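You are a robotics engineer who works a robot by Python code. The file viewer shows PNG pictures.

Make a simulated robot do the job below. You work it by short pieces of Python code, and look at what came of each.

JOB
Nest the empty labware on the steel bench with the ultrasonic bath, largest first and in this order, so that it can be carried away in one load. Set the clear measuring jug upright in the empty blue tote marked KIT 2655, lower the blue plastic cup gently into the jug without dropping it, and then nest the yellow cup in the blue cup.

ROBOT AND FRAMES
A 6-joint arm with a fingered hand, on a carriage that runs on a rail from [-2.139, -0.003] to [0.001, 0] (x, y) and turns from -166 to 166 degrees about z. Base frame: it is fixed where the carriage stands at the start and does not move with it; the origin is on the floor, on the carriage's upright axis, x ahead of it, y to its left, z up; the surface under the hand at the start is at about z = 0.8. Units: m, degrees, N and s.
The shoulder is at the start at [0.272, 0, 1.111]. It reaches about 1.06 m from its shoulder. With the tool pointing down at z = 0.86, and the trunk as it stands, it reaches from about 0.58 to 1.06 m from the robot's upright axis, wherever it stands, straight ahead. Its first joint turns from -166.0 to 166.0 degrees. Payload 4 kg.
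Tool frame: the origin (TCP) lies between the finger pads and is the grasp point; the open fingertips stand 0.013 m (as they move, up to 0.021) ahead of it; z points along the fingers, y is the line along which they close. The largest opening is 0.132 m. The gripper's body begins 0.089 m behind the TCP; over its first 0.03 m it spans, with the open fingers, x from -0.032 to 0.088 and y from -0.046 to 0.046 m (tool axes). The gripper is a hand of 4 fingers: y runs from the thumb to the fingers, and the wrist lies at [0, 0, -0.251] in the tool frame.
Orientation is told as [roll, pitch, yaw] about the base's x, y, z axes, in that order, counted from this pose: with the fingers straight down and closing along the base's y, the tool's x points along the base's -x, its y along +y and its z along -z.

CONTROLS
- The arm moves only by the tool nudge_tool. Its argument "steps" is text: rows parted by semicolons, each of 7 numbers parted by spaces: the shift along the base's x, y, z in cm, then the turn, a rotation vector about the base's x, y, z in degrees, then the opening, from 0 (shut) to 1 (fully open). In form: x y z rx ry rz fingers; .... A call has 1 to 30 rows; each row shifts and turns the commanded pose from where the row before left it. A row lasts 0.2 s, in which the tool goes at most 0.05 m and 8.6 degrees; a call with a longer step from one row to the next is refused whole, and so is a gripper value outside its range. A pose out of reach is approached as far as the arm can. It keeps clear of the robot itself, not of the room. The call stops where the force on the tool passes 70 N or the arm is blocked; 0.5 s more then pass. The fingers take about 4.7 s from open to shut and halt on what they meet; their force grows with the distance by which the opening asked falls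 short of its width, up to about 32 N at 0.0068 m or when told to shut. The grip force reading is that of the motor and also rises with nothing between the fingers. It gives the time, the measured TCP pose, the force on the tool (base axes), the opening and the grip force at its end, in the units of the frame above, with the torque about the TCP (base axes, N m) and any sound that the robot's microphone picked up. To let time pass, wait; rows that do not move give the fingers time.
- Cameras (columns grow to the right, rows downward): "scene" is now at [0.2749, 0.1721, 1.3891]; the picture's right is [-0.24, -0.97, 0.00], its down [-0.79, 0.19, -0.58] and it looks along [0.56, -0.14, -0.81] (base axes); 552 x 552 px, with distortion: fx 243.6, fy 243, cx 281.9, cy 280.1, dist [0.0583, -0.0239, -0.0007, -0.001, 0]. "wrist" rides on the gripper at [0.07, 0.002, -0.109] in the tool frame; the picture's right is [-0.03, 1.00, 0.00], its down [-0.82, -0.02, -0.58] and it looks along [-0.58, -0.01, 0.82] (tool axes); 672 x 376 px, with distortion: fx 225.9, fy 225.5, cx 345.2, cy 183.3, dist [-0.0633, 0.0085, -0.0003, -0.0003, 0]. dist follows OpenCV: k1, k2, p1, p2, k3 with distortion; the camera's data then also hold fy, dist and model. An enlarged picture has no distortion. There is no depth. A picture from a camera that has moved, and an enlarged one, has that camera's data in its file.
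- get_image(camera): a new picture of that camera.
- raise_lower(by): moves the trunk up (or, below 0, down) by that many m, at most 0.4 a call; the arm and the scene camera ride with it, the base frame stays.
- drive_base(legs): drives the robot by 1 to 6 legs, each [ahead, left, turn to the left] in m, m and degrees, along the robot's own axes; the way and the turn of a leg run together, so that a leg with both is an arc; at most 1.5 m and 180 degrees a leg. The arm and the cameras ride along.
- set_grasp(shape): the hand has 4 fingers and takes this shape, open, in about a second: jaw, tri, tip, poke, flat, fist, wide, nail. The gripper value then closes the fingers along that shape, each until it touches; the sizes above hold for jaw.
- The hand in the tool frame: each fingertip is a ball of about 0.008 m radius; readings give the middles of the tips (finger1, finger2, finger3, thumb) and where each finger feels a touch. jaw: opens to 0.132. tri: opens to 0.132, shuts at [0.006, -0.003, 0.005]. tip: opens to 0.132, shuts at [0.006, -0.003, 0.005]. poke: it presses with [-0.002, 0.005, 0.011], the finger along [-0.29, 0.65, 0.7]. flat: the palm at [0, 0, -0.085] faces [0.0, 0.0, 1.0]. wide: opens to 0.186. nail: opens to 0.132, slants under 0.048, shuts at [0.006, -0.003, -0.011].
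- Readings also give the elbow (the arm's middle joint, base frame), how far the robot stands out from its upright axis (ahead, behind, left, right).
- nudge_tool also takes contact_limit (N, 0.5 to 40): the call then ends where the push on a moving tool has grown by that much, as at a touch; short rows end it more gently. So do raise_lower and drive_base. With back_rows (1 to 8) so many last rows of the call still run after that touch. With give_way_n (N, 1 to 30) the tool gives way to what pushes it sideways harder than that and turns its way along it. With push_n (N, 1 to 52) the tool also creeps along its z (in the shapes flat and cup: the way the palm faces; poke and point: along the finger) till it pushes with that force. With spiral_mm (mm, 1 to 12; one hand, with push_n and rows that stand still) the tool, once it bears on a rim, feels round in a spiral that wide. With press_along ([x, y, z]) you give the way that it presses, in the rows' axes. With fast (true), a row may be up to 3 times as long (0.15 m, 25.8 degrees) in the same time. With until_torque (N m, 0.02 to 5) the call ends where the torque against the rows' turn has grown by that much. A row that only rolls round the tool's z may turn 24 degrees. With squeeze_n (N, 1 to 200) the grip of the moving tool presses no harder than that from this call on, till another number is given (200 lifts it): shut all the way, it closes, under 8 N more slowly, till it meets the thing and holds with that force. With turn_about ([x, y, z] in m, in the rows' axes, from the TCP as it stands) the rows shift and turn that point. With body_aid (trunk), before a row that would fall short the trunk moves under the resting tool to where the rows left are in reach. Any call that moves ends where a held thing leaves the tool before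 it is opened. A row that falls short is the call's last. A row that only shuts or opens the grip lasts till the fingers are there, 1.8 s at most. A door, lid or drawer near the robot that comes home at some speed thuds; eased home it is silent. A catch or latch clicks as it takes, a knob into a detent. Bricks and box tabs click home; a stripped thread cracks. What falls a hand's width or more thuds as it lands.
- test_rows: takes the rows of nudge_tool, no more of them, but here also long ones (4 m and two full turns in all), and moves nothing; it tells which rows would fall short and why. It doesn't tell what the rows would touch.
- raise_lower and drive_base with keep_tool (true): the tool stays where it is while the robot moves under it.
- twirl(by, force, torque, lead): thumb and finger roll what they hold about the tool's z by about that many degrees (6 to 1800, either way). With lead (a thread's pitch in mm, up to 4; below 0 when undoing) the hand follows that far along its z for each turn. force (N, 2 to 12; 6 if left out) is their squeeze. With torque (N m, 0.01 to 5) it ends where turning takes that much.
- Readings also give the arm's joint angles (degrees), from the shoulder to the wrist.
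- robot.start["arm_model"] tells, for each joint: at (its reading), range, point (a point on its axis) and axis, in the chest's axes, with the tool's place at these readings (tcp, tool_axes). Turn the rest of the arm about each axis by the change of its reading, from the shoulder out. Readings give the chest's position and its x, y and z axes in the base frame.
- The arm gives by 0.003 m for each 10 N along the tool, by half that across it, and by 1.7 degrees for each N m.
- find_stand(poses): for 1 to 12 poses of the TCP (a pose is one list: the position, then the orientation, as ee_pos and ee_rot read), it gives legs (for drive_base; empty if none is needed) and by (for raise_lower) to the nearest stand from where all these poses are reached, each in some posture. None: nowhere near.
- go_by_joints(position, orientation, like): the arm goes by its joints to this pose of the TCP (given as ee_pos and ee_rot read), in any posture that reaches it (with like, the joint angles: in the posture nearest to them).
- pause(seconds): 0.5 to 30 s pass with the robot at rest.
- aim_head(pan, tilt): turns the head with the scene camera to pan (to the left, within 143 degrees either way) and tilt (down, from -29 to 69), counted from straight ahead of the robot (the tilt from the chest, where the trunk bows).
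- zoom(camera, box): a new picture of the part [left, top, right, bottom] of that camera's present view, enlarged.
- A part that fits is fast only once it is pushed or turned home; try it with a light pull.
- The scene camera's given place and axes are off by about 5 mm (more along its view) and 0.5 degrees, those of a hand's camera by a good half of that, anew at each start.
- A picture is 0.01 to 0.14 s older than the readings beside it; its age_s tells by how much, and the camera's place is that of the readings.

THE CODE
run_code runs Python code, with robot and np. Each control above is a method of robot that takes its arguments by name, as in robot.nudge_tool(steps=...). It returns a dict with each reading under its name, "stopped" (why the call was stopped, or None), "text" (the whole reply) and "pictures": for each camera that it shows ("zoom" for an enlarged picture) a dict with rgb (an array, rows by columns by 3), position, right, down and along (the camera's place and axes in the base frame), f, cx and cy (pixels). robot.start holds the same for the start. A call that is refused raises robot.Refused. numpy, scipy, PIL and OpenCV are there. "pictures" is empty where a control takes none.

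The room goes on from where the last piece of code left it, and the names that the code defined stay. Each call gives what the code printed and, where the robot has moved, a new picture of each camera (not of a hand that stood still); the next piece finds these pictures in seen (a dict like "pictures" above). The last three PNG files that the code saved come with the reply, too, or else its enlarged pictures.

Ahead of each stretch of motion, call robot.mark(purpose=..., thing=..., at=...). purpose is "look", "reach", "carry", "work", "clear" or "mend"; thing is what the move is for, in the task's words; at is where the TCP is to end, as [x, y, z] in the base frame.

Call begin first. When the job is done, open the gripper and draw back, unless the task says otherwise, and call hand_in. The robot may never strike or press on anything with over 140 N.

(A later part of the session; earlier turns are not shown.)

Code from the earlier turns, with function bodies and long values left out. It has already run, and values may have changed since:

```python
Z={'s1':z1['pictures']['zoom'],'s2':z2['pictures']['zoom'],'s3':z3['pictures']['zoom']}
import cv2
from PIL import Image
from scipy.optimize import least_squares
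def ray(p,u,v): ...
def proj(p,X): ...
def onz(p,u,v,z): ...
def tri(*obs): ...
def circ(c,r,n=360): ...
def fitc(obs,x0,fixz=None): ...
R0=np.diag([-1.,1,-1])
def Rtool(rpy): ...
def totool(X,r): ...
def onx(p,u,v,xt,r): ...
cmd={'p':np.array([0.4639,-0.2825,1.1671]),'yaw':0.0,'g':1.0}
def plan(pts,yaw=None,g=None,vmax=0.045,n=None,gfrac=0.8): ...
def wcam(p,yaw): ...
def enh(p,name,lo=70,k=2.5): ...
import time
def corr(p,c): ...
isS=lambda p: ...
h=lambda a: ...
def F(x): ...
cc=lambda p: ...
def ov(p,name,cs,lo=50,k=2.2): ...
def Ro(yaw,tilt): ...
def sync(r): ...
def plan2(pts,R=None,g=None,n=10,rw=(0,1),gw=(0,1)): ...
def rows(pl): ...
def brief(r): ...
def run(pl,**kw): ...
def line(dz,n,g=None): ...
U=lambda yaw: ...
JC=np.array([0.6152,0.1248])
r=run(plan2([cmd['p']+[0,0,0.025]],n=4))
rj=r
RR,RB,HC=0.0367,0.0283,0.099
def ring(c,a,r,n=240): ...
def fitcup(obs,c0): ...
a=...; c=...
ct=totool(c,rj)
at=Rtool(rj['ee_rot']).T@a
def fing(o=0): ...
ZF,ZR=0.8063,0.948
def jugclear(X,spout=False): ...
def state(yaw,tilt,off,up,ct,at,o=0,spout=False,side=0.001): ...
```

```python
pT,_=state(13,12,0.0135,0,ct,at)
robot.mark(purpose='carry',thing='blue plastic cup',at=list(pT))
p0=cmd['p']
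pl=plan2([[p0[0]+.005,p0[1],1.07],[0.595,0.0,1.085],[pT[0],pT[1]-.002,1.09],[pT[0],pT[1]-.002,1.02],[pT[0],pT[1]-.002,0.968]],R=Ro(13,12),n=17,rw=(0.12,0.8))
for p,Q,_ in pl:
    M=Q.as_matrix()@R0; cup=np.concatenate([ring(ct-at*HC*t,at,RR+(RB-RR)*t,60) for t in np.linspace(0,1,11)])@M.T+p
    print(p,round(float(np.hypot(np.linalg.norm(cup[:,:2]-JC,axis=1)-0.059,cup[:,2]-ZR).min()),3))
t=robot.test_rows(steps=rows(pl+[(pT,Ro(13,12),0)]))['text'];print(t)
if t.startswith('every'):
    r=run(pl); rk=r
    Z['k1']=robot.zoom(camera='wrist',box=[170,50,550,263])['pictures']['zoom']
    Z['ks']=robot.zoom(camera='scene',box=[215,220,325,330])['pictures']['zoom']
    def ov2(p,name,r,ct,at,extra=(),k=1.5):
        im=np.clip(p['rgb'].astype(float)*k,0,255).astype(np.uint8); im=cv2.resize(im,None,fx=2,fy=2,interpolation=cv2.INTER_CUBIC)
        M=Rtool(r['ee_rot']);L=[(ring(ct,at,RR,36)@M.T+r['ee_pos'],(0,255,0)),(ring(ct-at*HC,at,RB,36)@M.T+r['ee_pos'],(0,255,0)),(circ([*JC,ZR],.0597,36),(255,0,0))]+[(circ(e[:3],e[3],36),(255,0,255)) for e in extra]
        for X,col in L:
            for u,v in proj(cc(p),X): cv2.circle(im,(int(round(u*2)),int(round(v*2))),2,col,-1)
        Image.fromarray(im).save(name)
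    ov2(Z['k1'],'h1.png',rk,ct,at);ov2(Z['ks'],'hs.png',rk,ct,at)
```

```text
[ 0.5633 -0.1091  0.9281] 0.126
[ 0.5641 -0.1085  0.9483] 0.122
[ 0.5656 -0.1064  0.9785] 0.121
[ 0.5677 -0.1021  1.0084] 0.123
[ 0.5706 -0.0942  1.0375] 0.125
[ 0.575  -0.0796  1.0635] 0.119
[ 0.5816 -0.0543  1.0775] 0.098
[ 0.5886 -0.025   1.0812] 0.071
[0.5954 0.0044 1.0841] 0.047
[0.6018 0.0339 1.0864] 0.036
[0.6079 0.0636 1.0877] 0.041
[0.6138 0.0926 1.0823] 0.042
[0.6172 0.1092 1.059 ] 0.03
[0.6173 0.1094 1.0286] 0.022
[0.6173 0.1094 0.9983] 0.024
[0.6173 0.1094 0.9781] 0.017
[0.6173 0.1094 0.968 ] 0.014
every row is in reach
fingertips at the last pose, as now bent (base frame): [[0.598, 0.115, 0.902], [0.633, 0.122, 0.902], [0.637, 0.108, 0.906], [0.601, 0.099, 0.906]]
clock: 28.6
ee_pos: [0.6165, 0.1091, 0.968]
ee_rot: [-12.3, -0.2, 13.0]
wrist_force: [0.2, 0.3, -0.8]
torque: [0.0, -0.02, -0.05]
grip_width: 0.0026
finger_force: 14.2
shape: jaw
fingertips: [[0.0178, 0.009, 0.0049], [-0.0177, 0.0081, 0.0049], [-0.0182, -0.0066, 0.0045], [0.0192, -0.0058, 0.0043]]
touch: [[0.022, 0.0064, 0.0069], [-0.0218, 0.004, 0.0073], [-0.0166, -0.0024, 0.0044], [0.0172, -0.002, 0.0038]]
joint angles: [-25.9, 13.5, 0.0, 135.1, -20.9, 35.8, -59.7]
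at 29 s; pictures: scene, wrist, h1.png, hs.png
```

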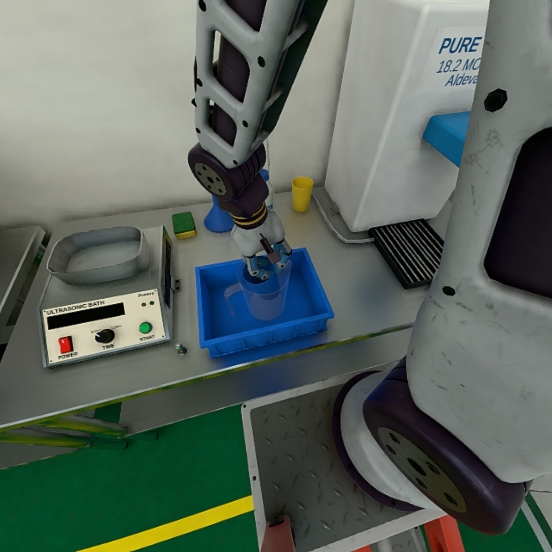

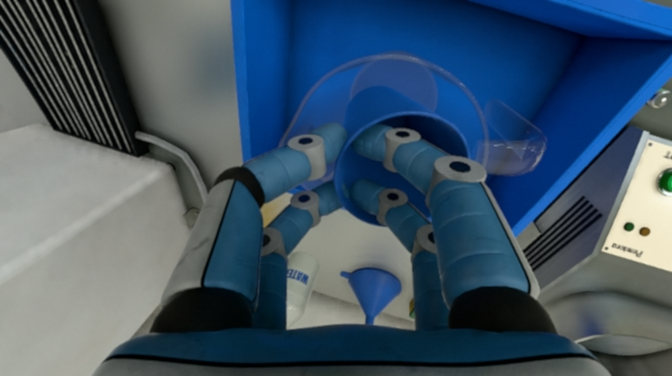

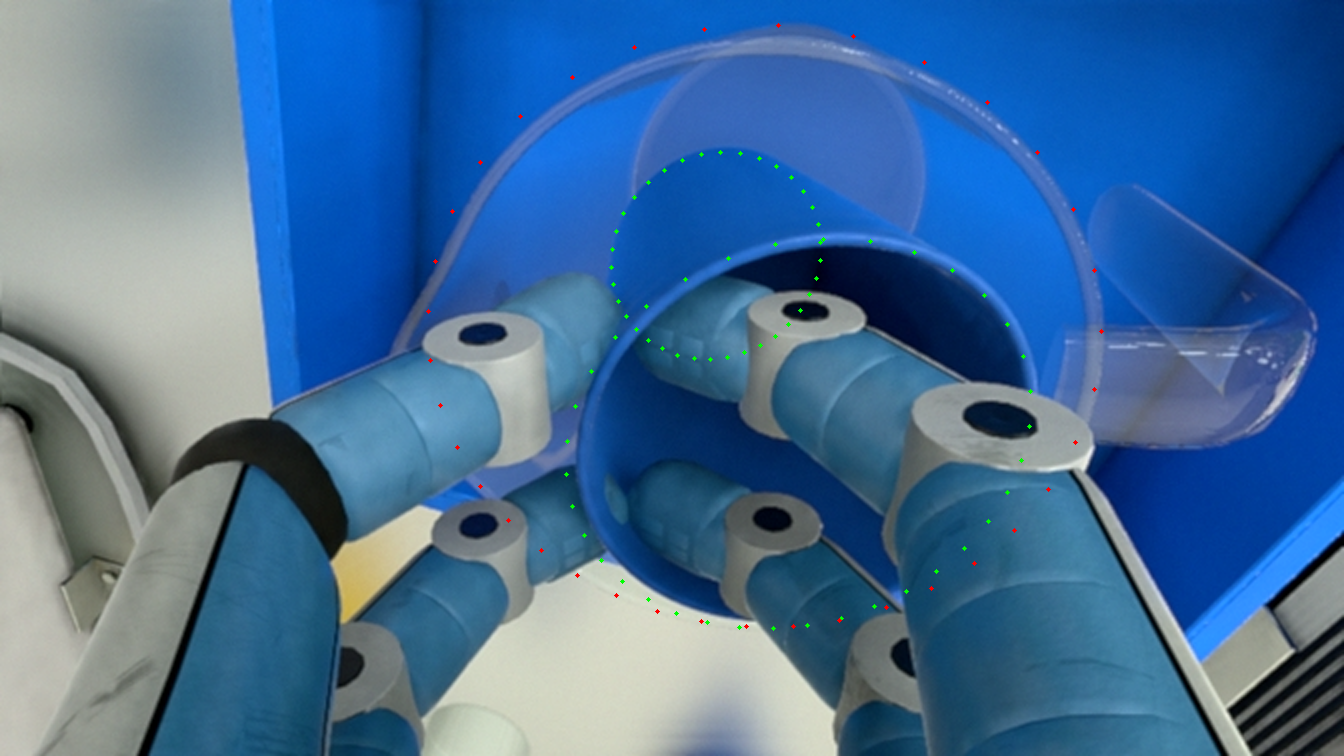

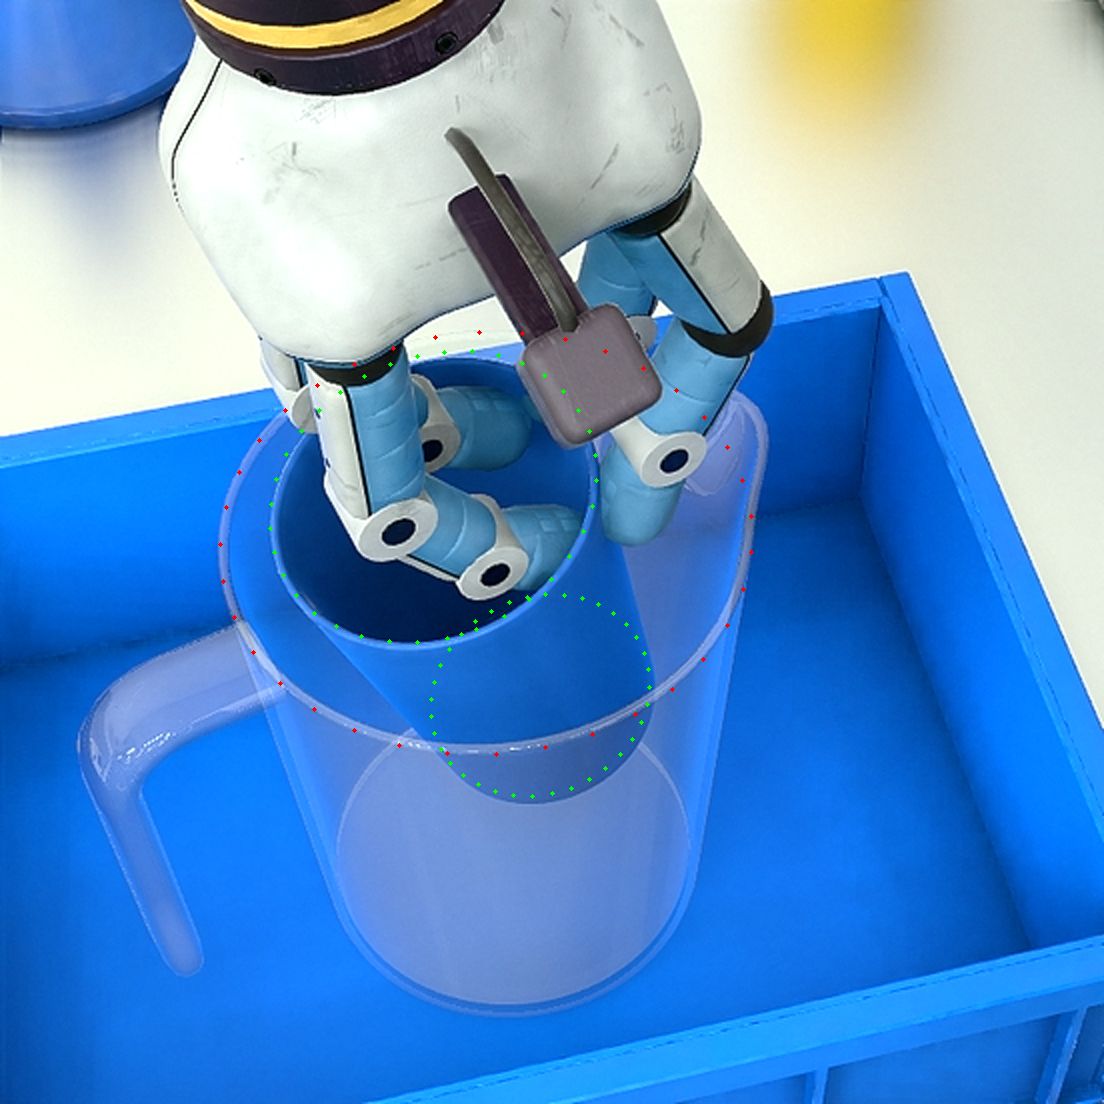

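```python
cmd['p']=np.array(rk['ee_pos'])
r=run(plan2([[pT[0]+0.0005,pT[1]+0.0003,0.924]],n=5))
if np.linalg.norm(r['wrist_force'])<2.5:
    r=run(line(-0.021,14),contact_limit=1.5)
rl=r
Z['l1']=robot.zoom(camera='wrist',box=[150,50,570,285])['pictures']['zoom']
Z['ls']=robot.zoom(camera='scene',box=[215,220,325,330])['pictures']['zoom']
ov2(Z['l1'],'h1.png',rl,ct,at);ov2(Z['ls'],'hs.png',rl,ct,at)
```

```text
clock: 29.9
ee_pos: [0.6185, 0.1117, 0.9228]
ee_rot: [-12.3, -0.1, 13.0]
wrist_force: [-0.6, 0.4, -1.3]
torque: [0.01, 0.01, 0.0]
grip_width: 0.0021
finger_force: 13.9
shape: jaw
fingertips: [[0.0178, 0.009, 0.0049], [-0.0177, 0.0081, 0.0049], [-0.0182, -0.0082, 0.0037], [0.019, -0.0058, 0.0049]]
touch: [[0.0228, 0.0063, 0.0081], [-0.0218, 0.0043, 0.0072], [-0.0156, -0.0028, 0.0044], [0.0169, -0.0031, 0.004]]
joint angles: [-26.2, 19.8, 0.0, 136.0, -25.3, 29.2, -54.1]
clock: 32.6
ee_pos: [0.6191, 0.1121, 0.911]
ee_rot: [-12.1, -0.3, 12.9]
wrist_force: [-0.4, -0.3, 1.5]
torque: [0.01, -0.02, 0.01]
grip_width: 0.0028
finger_force: 13.8
shape: jaw
fingertips: [[0.0186, 0.0078, 0.0052], [-0.0181, 0.0067, 0.0042], [-0.0182, -0.0082, 0.0037], [0.019, -0.008, 0.0046]]
touch: [[0.023, 0.0052, 0.0078], [-0.022, 0.0036, 0.0077], [-0.016, -0.0034, 0.0042], [0.0166, -0.0026, 0.0043]]
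joint angles: [-26.1, 21.6, 0.0, 136.4, -27.1, 27.1, -52.2]
stopped in row 11: the force on the tool changed by as much as was asked; the commanded pose now lies on the row's line, as far along as the tool got
at 33 s; pictures: scene, wrist, h1.png, hs.png
```

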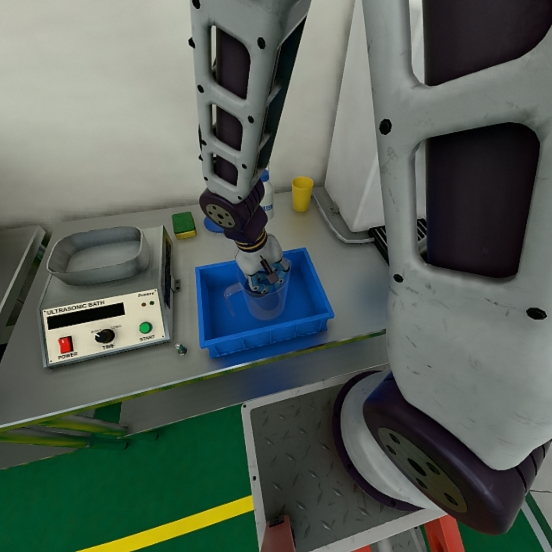

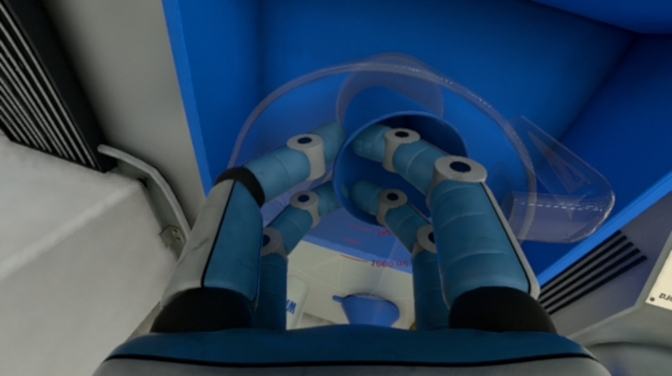

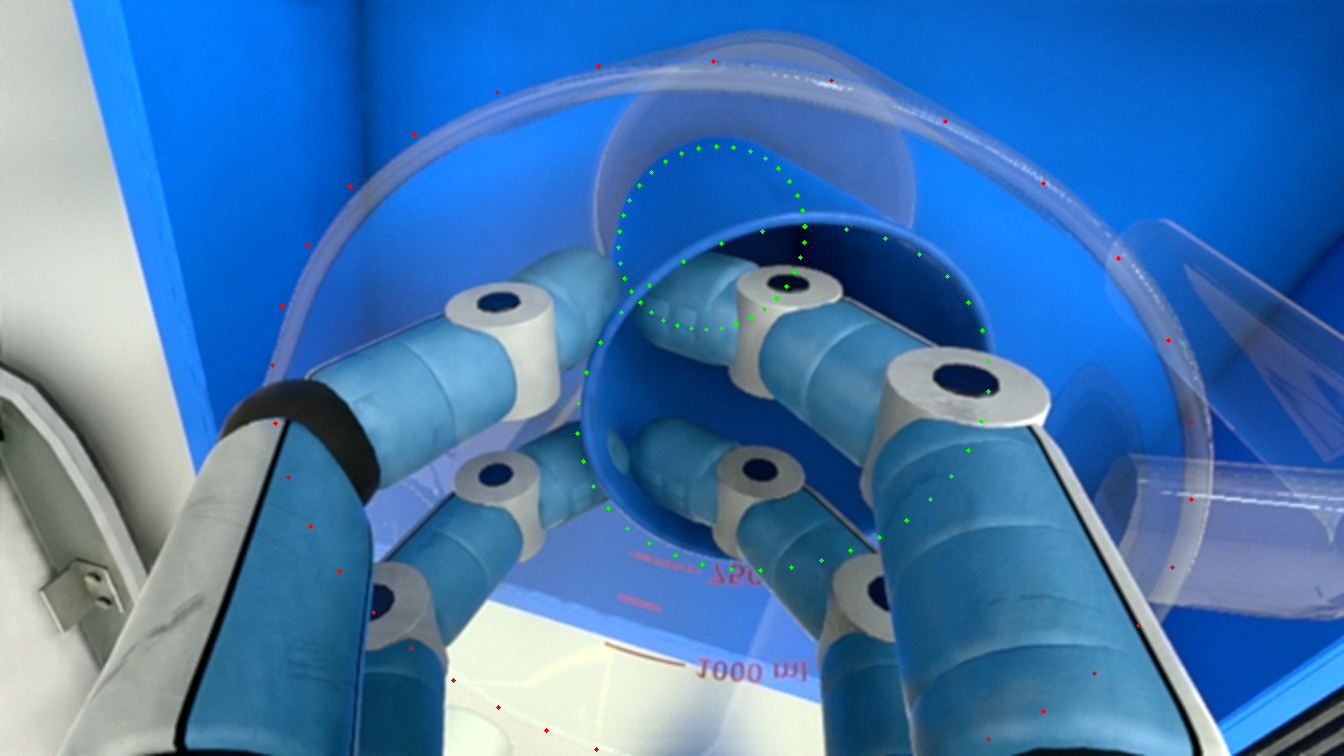

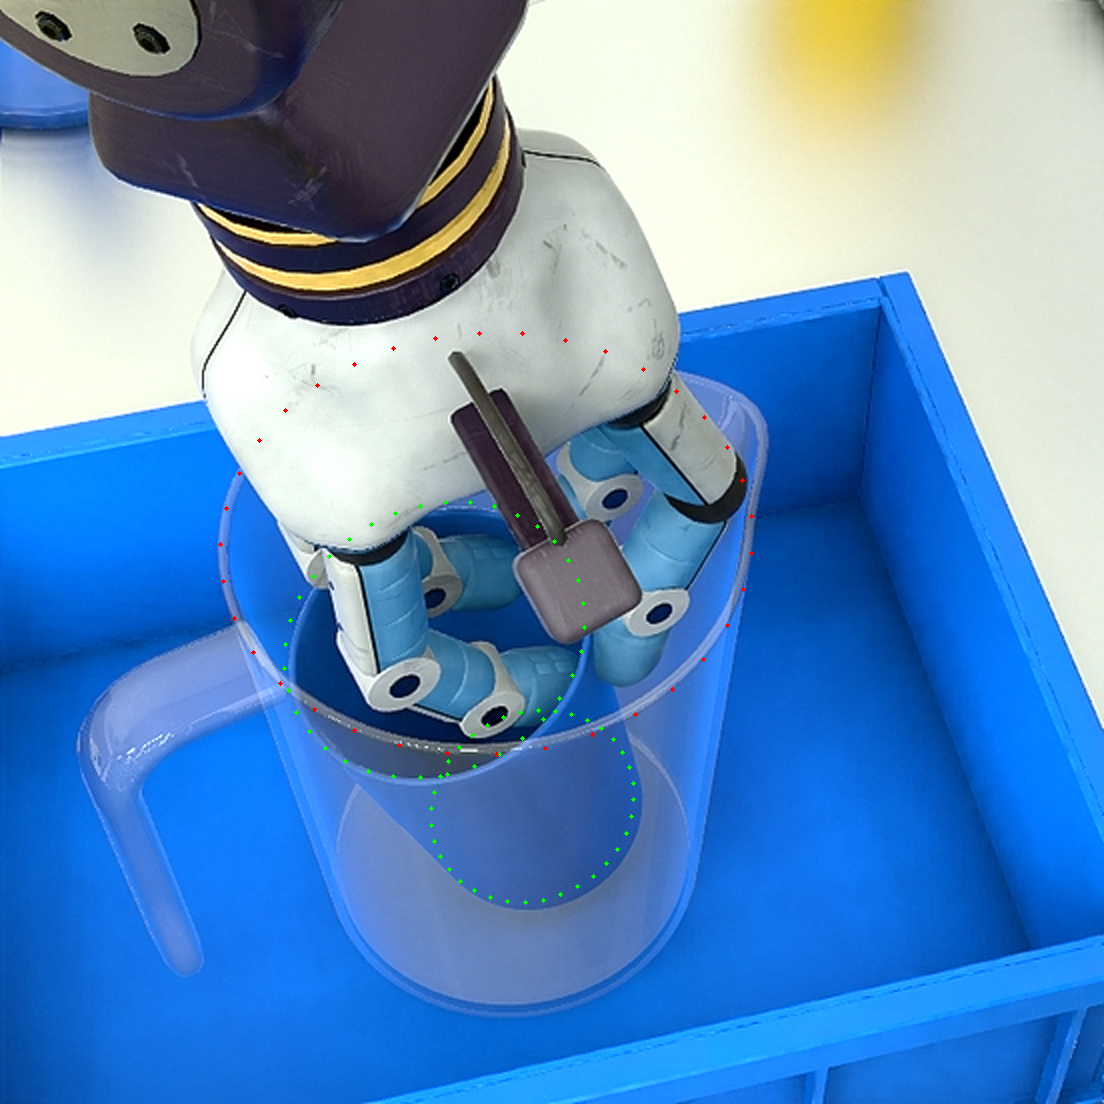

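```python
c,a=fitcup([(Z['l1'],'rim',h([(582,410),(595,345),(645,280),(720,230),(810,211),(890,221),(950,260),(988,320),(592,475),(635,525),(705,555)])),
 (Z['l1'],'base',h([(628,195),(665,155),(720,136),(760,143)])),
 (Z['ls'],'rim',h([(285,670),(295,620),(305,728),(350,767),(420,784),(480,774),(540,738),(578,690)])),
 (Z['ls'],'base',h([(450,878),(490,903),(530,910),(580,897),(625,860),(644,800)]))],c*0+[.615,.14,.91])
low=ring(c-a*HC,a,RB)[:,2].min();print('lowest',low)
if low<ZF+0.003:
    robot.mark(purpose='clear',thing='blue plastic cup',at=[0.621,0.104,0.975])
    r=run([(cmd['p'],cmd['R'],0.09)])
    p0=cmd['p'].copy()
    pl=[(p0+U(13)*o+[0,0,z],cmd['R'],g) for o,z,g in [(.0007,.002,.09),(.0017,.005,.09),(.003,.008,.115),(.004,.011,.115),(.005,.014,.115),(.006,.017,.115),(.007,.021,.14),(.008,.027,.14)]]
    r=run(pl); rm_=r
    Z['m1']=robot.zoom(camera='wrist',box=[150,30,570,265])['pictures']['zoom']
    Z['ms']=robot.zoom(camera='scene',box=[215,220,325,330])['pictures']['zoom']
    ov(Z['m1'],'h1.png',[[*JC,ZR,.0597]],0,1.6);ov(Z['ms'],'hs.png',[[*JC,ZR,.0597]],0,1.5)
```

```text
rim centre [0.613  0.1394 0.9113] axis [-0.0615  0.2265  0.9721] tilt 13.6 rms px 1.21
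lowest 0.8083930654496
clock: 33.9
ee_pos: [0.619, 0.1121, 0.9109]
ee_rot: [-12.3, -0.3, 12.9]
wrist_force: [0.6, -0.4, 0.8]
mean force: [0.0, 0.02, -0.45]
torque: [-0.02, -0.01, -0.01]
grip_width: 0.0113
finger_force: 0.1
shape: jaw
fingertips: [[0.0178, 0.0132, 0.005], [-0.0181, 0.0129, 0.0048], [-0.0182, -0.0131, 0.0039], [0.0183, -0.012, 0.0052]]
joint angles: [-26.1, 21.6, 0.0, 136.4, -27.1, 27.2, -52.1]
clock: 36.0
ee_pos: [0.621, 0.1023, 0.938]
ee_rot: [-12.2, -0.3, 12.9]
wrist_force: [0.3, 0.1, 0.0]
torque: [-0.02, -0.03, -0.04]
grip_width: 0.0186
finger_force: 0.1
shape: jaw
fingertips: [[0.0176, 0.0167, 0.0047], [-0.0192, 0.017, 0.0056], [-0.0177, -0.0187, 0.006], [0.019, -0.0167, 0.0058]]
joint angles: [-24.8, 17.6, 0.0, 136.1, -24.0, 30.8, -56.9]
at 36 s; pictures: scene, wrist, h1.png, hs.png
```

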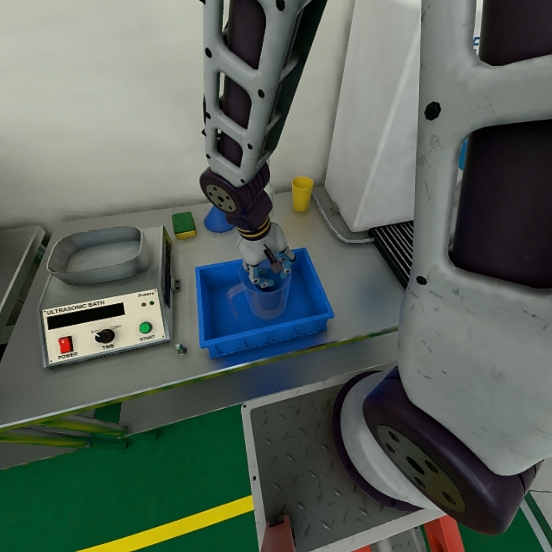

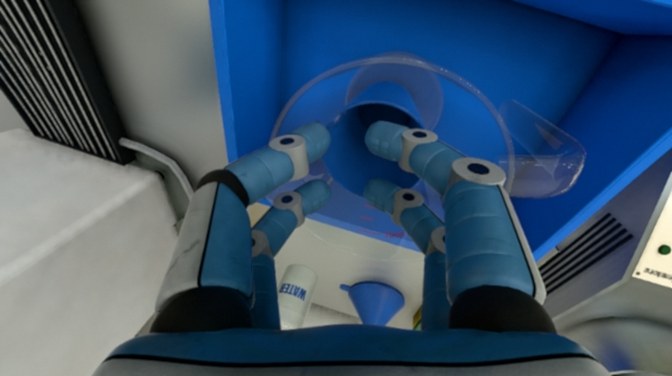

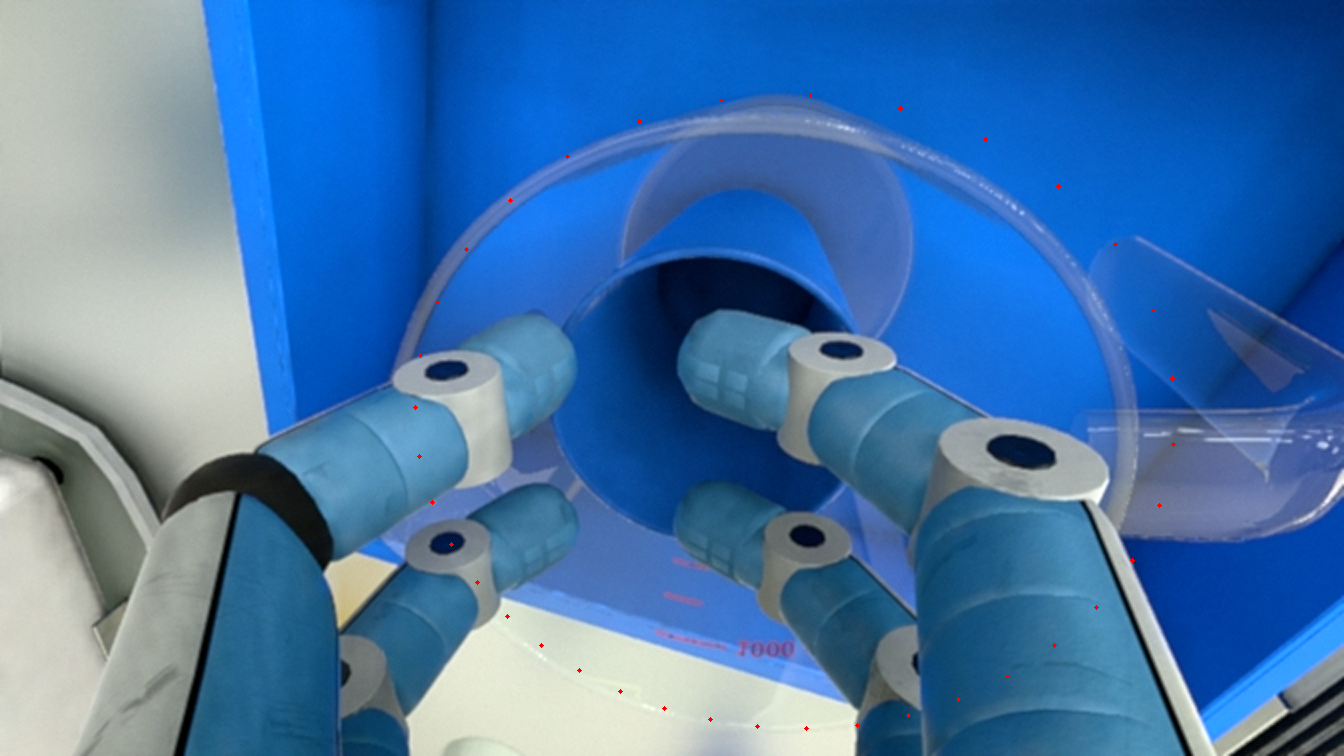

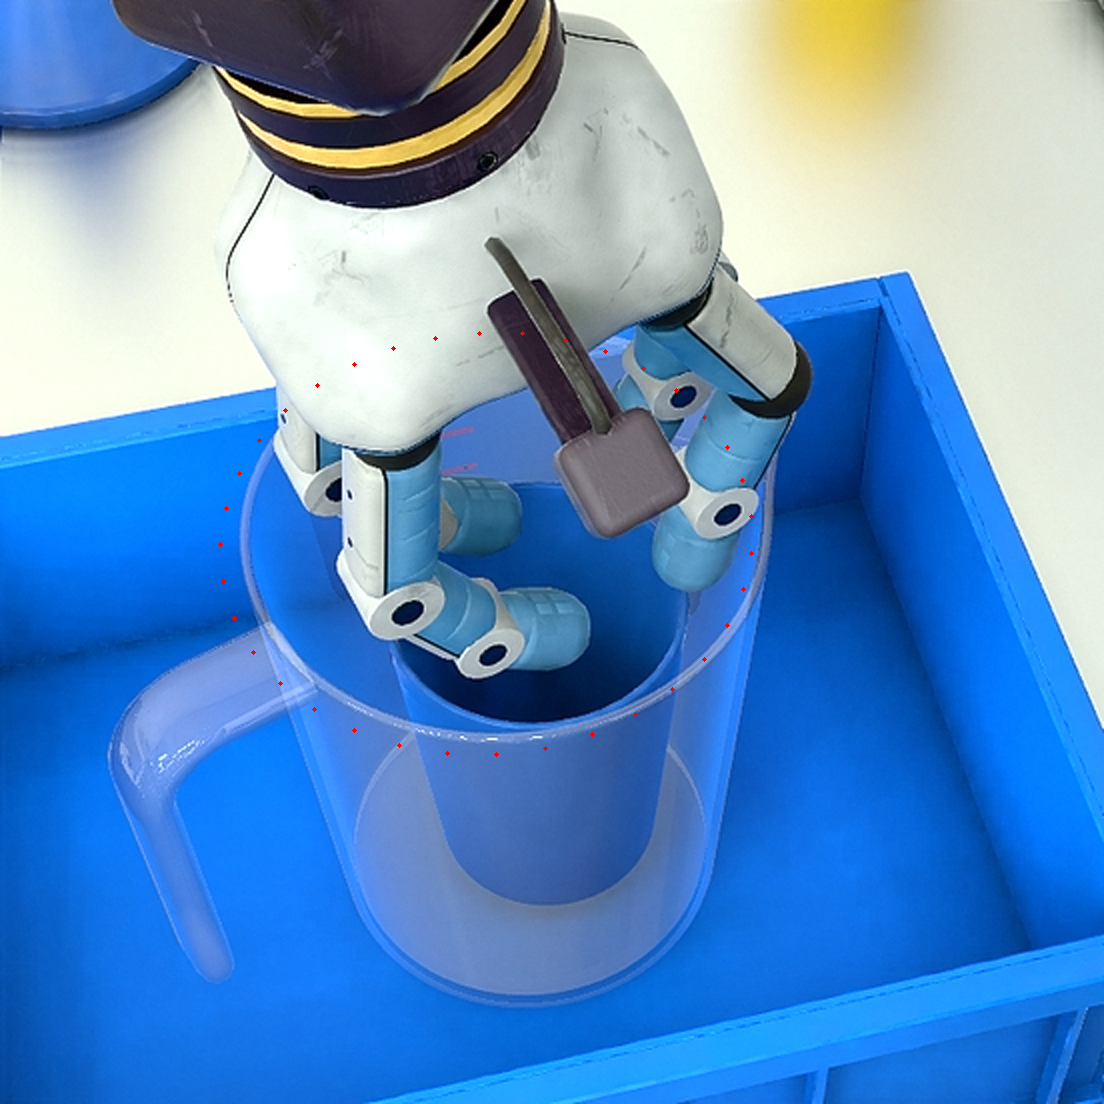

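```python
print('blue',fitc([(cc(Z['m1']),h([(550,410),(570,320),(620,268),(700,249),(780,262),(840,308),(570,465),(620,513),(665,534)])),(cc(Z['ms']),h([(390,640),(410,680),(460,716),(530,730),(600,715),(655,675),(685,615)]))],[.62,.11,.905,.0367]))
jw=h([(425,290),(510,195),(620,132),(750,104),(880,128),(1000,190),(1090,280),(1137,400),(1130,510)]);js_=h([(240,550),(255,470),(265,625),(330,700),(420,738),(520,742),(620,718),(700,665),(755,590)])
print('jug',fitc([(cc(Z['m1']),jw[1:]),(cc(Z['ms']),js_)],[.62,.12,.948,.0597]))
print(fitc([(cc(Z['m1']),jw[1:])],[.62,.12,.948,.0597],.948),fitc([(cc(Z['ms']),js_)],[.62,.12,.948,.0597],.948))
YC=np.array([1.0027,-0.0915,0.8992])
Z['ys']=robot.zoom(camera='scene',box=[245,150,337,242])['pictures']['zoom'];ov(Z['ys'],'ys.png',[np.r_[YC,.0367]],0,1.2)
print('wall',onz(cc(Z['by']),450,165,.8),'bottle',fitc([(cc(Z['j']),np.array([(270,420),(290,452),(340,478),(400,487),(460,475),(505,430)])/2)],[.95,.05,.8,.035],0.8))
print('disp',onz(cc(Z['d']),112,508,.805),onz(cc(Z['d']),53,415,.805))
```

```text
blue (array([0.6237, 0.114 , 0.906 , 0.0368]), np.float64(0.0011658043622170475))
jug (array([0.6164, 0.1213, 0.948 , 0.0589]), np.float64(0.0011003195982050087))
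(array([0.6178, 0.1216, 2.0886, 0.0599]), np.float64(0.0007274931969219814)) (array([0.6163, 0.1209, 0.948 , 0.0591]), np.float64(0.0006974370071321997))
wall [ 1.1037 -0.0905  0.8   ] bottle (array([0.9931, 0.0485, 0.8079, 0.037 ]), np.float64(0.001078561540505299))
disp [ 0.8226 -0.22    0.805 ] [ 1.0814 -0.2149  0.805 ]
at 36 s; pictures: ys.png
```

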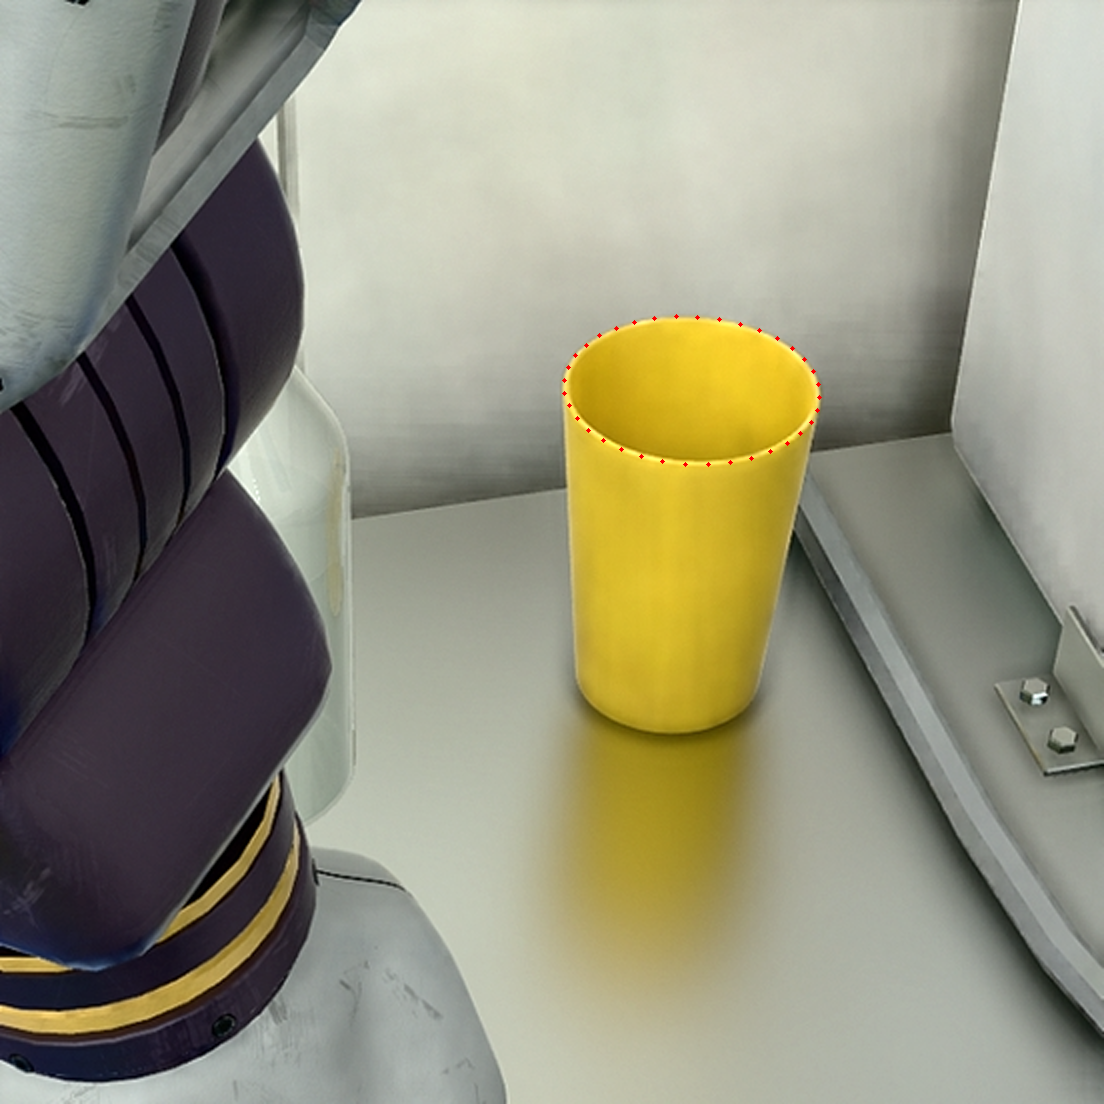

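```python
JC=np.array([0.617,0.1213]); BN=np.array([0.6237,0.114,0.906])
sync(rm_)
gy=YC-0.0275*U(40)+[0,0,-0.0045]
pre=gy+[0,0,0.033]
pl=plan2([[0.620,0.105,1.0],[0.80,-0.06,1.01],pre+[-0.01,0,0.045],pre],R=Ro(40,0),g=0.17,n=15,rw=(0.1,0.85),gw=(0.2,0.5))
for p,_,_ in pl:print(p)
t=robot.test_rows(steps=rows(pl+[(gy,Ro(40,0),0.17)]))['text'];print(t)
if t.startswith('every'):
    robot.mark(purpose='reach',thing='yellow cup',at=list(gy))
    r=run(pl); rn=r
    time.sleep(0.5)
    Z['n1']=robot.zoom(camera='wrist',box=[150,50,530,263])['pictures']['zoom']
    Z['ns']=robot.zoom(camera='scene',box=[255,130,347,222])['pictures']['zoom']
    Z['nj']=robot.zoom(camera='scene',box=[215,235,307,327])['pictures']['zoom']
    ov(Z['n1'],'h1.png',[np.r_[YC,.0367]],0,1.2);ov(Z['ns'],'hs.png',[np.r_[YC,.0367]],0,1.2);ov(Z['nj'],'hj.png',[[*JC,ZR,.0597],np.r_[BN,.0367]],0,1.4)
```

```text
[0.6218 0.1019 0.9502]
[0.6298 0.0952 0.9721]
[0.6526 0.0748 0.9919]
[0.679  0.0509 1.001 ]
[0.706  0.0262 1.0047]
[0.7337 0.0021 1.0059]
[ 0.7633 -0.0197  1.0059]
[ 0.795  -0.0385  1.0044]
[ 0.8286 -0.053   1.0012]
[ 0.8637 -0.0624  0.996 ]
[ 0.8996 -0.0659  0.9886]
[ 0.9345 -0.068   0.9772]
[ 0.9659 -0.0697  0.9584]
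[ 0.981  -0.0703  0.9392]
[ 0.985  -0.0704  0.9277]
every row is in reach
fingertips at the last pose, as now bent (base frame): [[0.96, -0.068, 0.889], [0.987, -0.044, 0.889], [1.01, -0.072, 0.888], [0.981, -0.094, 0.889]]
clock: 39.5
ee_pos: [0.9848, -0.0702, 0.9258]
ee_rot: [-0.4, 0.2, 40.1]
wrist_force: [0.2, -0.8, -0.7]
torque: [0.0, 0.03, -0.01]
grip_width: 0.0211
finger_force: 0.0
shape: jaw
fingertips: [[0.0186, 0.0192, 0.0049], [-0.0178, 0.0185, 0.0048], [-0.0177, -0.0187, 0.006], [0.0187, -0.0198, 0.0055]]
joint angles: [5.5, 54.3, 0.0, 64.9, -0.3, 60.7, -135.5]
at 39 s; pictures: scene, wrist, h1.png, hs.png, hj.png
```

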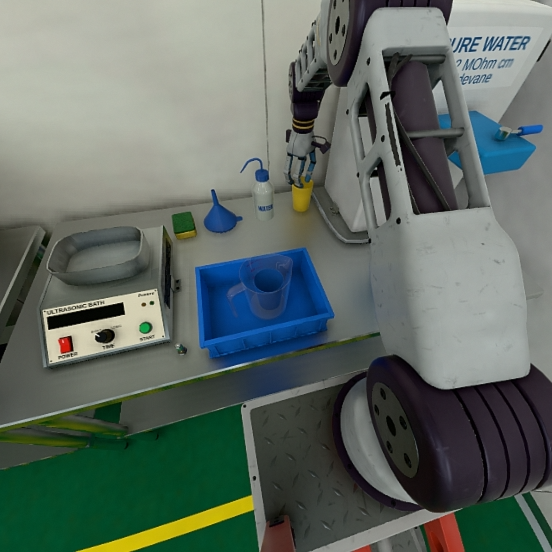

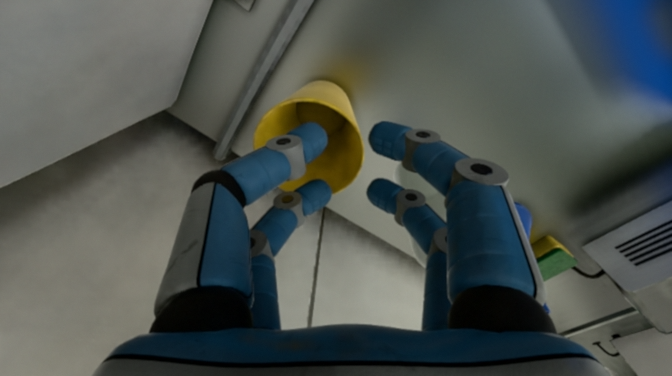

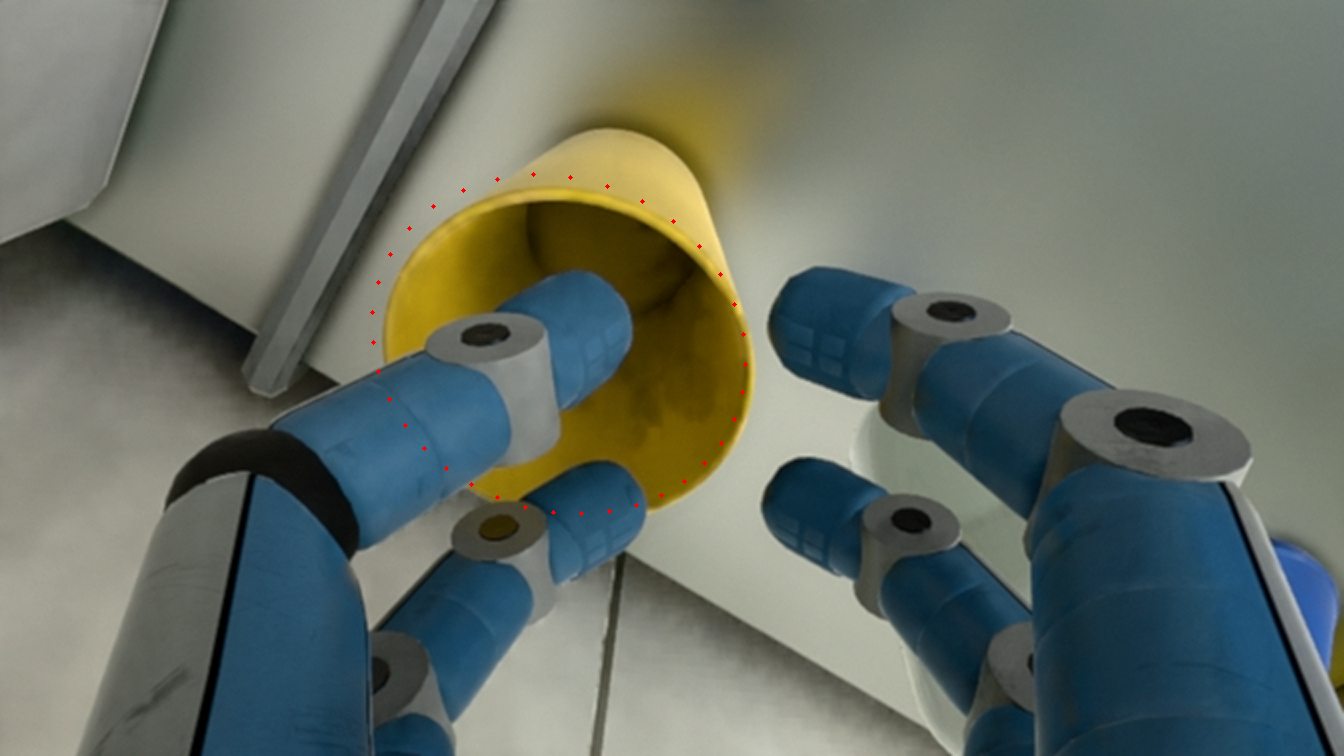

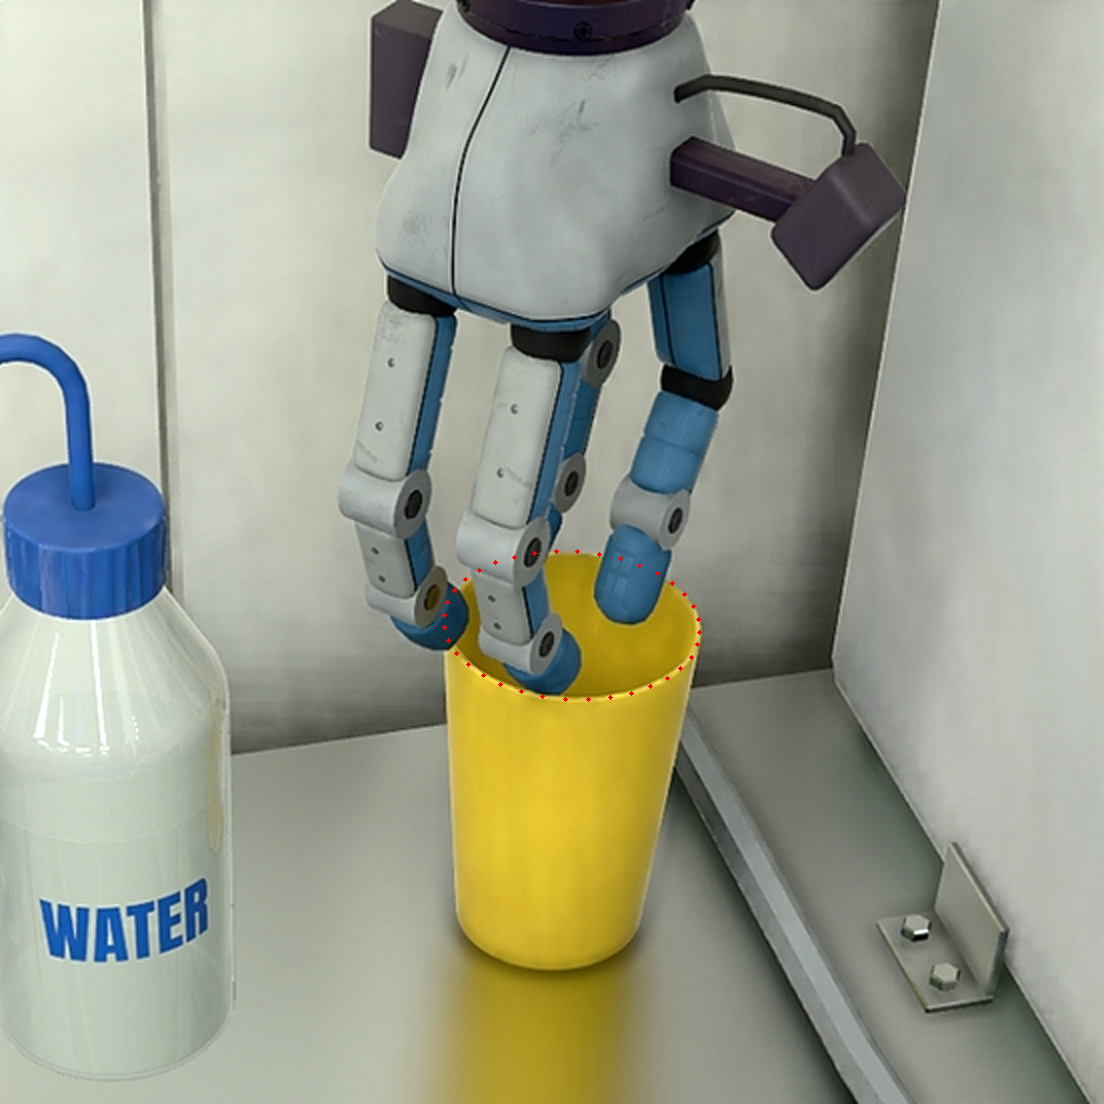

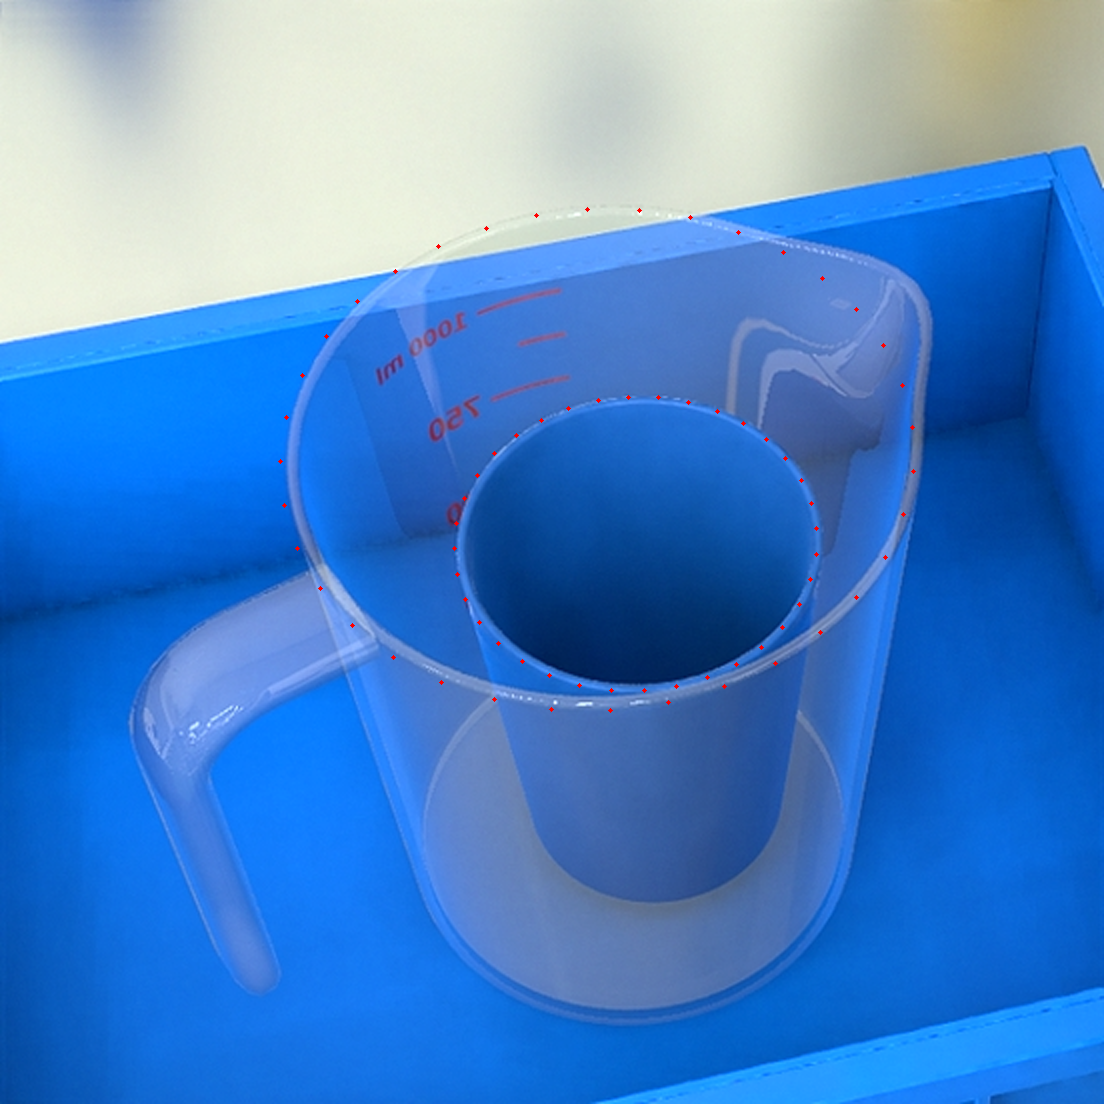

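```python
yw=h([(384,330),(395,280),(430,232),(490,196),(555,186),(625,199),(690,237),(735,295),(756,370),(742,440),(700,487),(655,510)])
f1,e=fitc([(cc(Z['n1']),yw)],[1.0,-.09,.9,.0367],.8995);print(f1,e)
YC=np.r_[f1[:2],.8995]; gy=YC-0.0275*U(40)+[0,0,-0.0048];print(gy)
cmd['p']=np.array(rn['ee_pos'])
robot.mark(purpose='reach',thing='yellow cup',at=list(gy))
r=run(plan2([gy],g=0.12,n=4))
if np.linalg.norm(np.array(r['ee_pos'])-gy)<0.003 and abs(r['ee_pos'][2]-gy[2])<0.0016 and not r['stopped']:
    r=run([(cmd['p'],cmd['R'],0.0)],squeeze_n=14)
ro=r
Z['o1']=robot.zoom(camera='wrist',box=[150,50,530,263])['pictures']['zoom']
Z['os']=robot.zoom(camera='scene',box=[255,130,347,222])['pictures']['zoom']
ov(Z['o1'],'h1.png',[np.r_[YC,.0367]],0,1.2);ov(Z['os'],'hs.png',[np.r_[YC,.0367]],0,1.2)
```

```text
[ 1.0031 -0.0885  0.9104  0.037 ] 0.0005053058976053348
[ 0.9855 -0.0674  0.8947]
clock: 40.8
ee_pos: [0.9857, -0.067, 0.8965]
ee_rot: [-0.4, 0.2, 40.1]
wrist_force: [-0.4, -0.5, 0.1]
torque: [0.01, -0.01, -0.01]
grip_width: 0.0141
finger_force: 0.2
shape: jaw
fingertips: [[0.0182, 0.0151, 0.0048], [-0.0181, 0.0154, 0.0048], [-0.0175, -0.0136, 0.0055], [0.0178, -0.0142, 0.0044]]
joint angles: [5.2, 56.4, 0.0, 65.6, -0.3, 57.9, -135.2]
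at 41 s; pictures: scene, wrist, h1.png, hs.png
```

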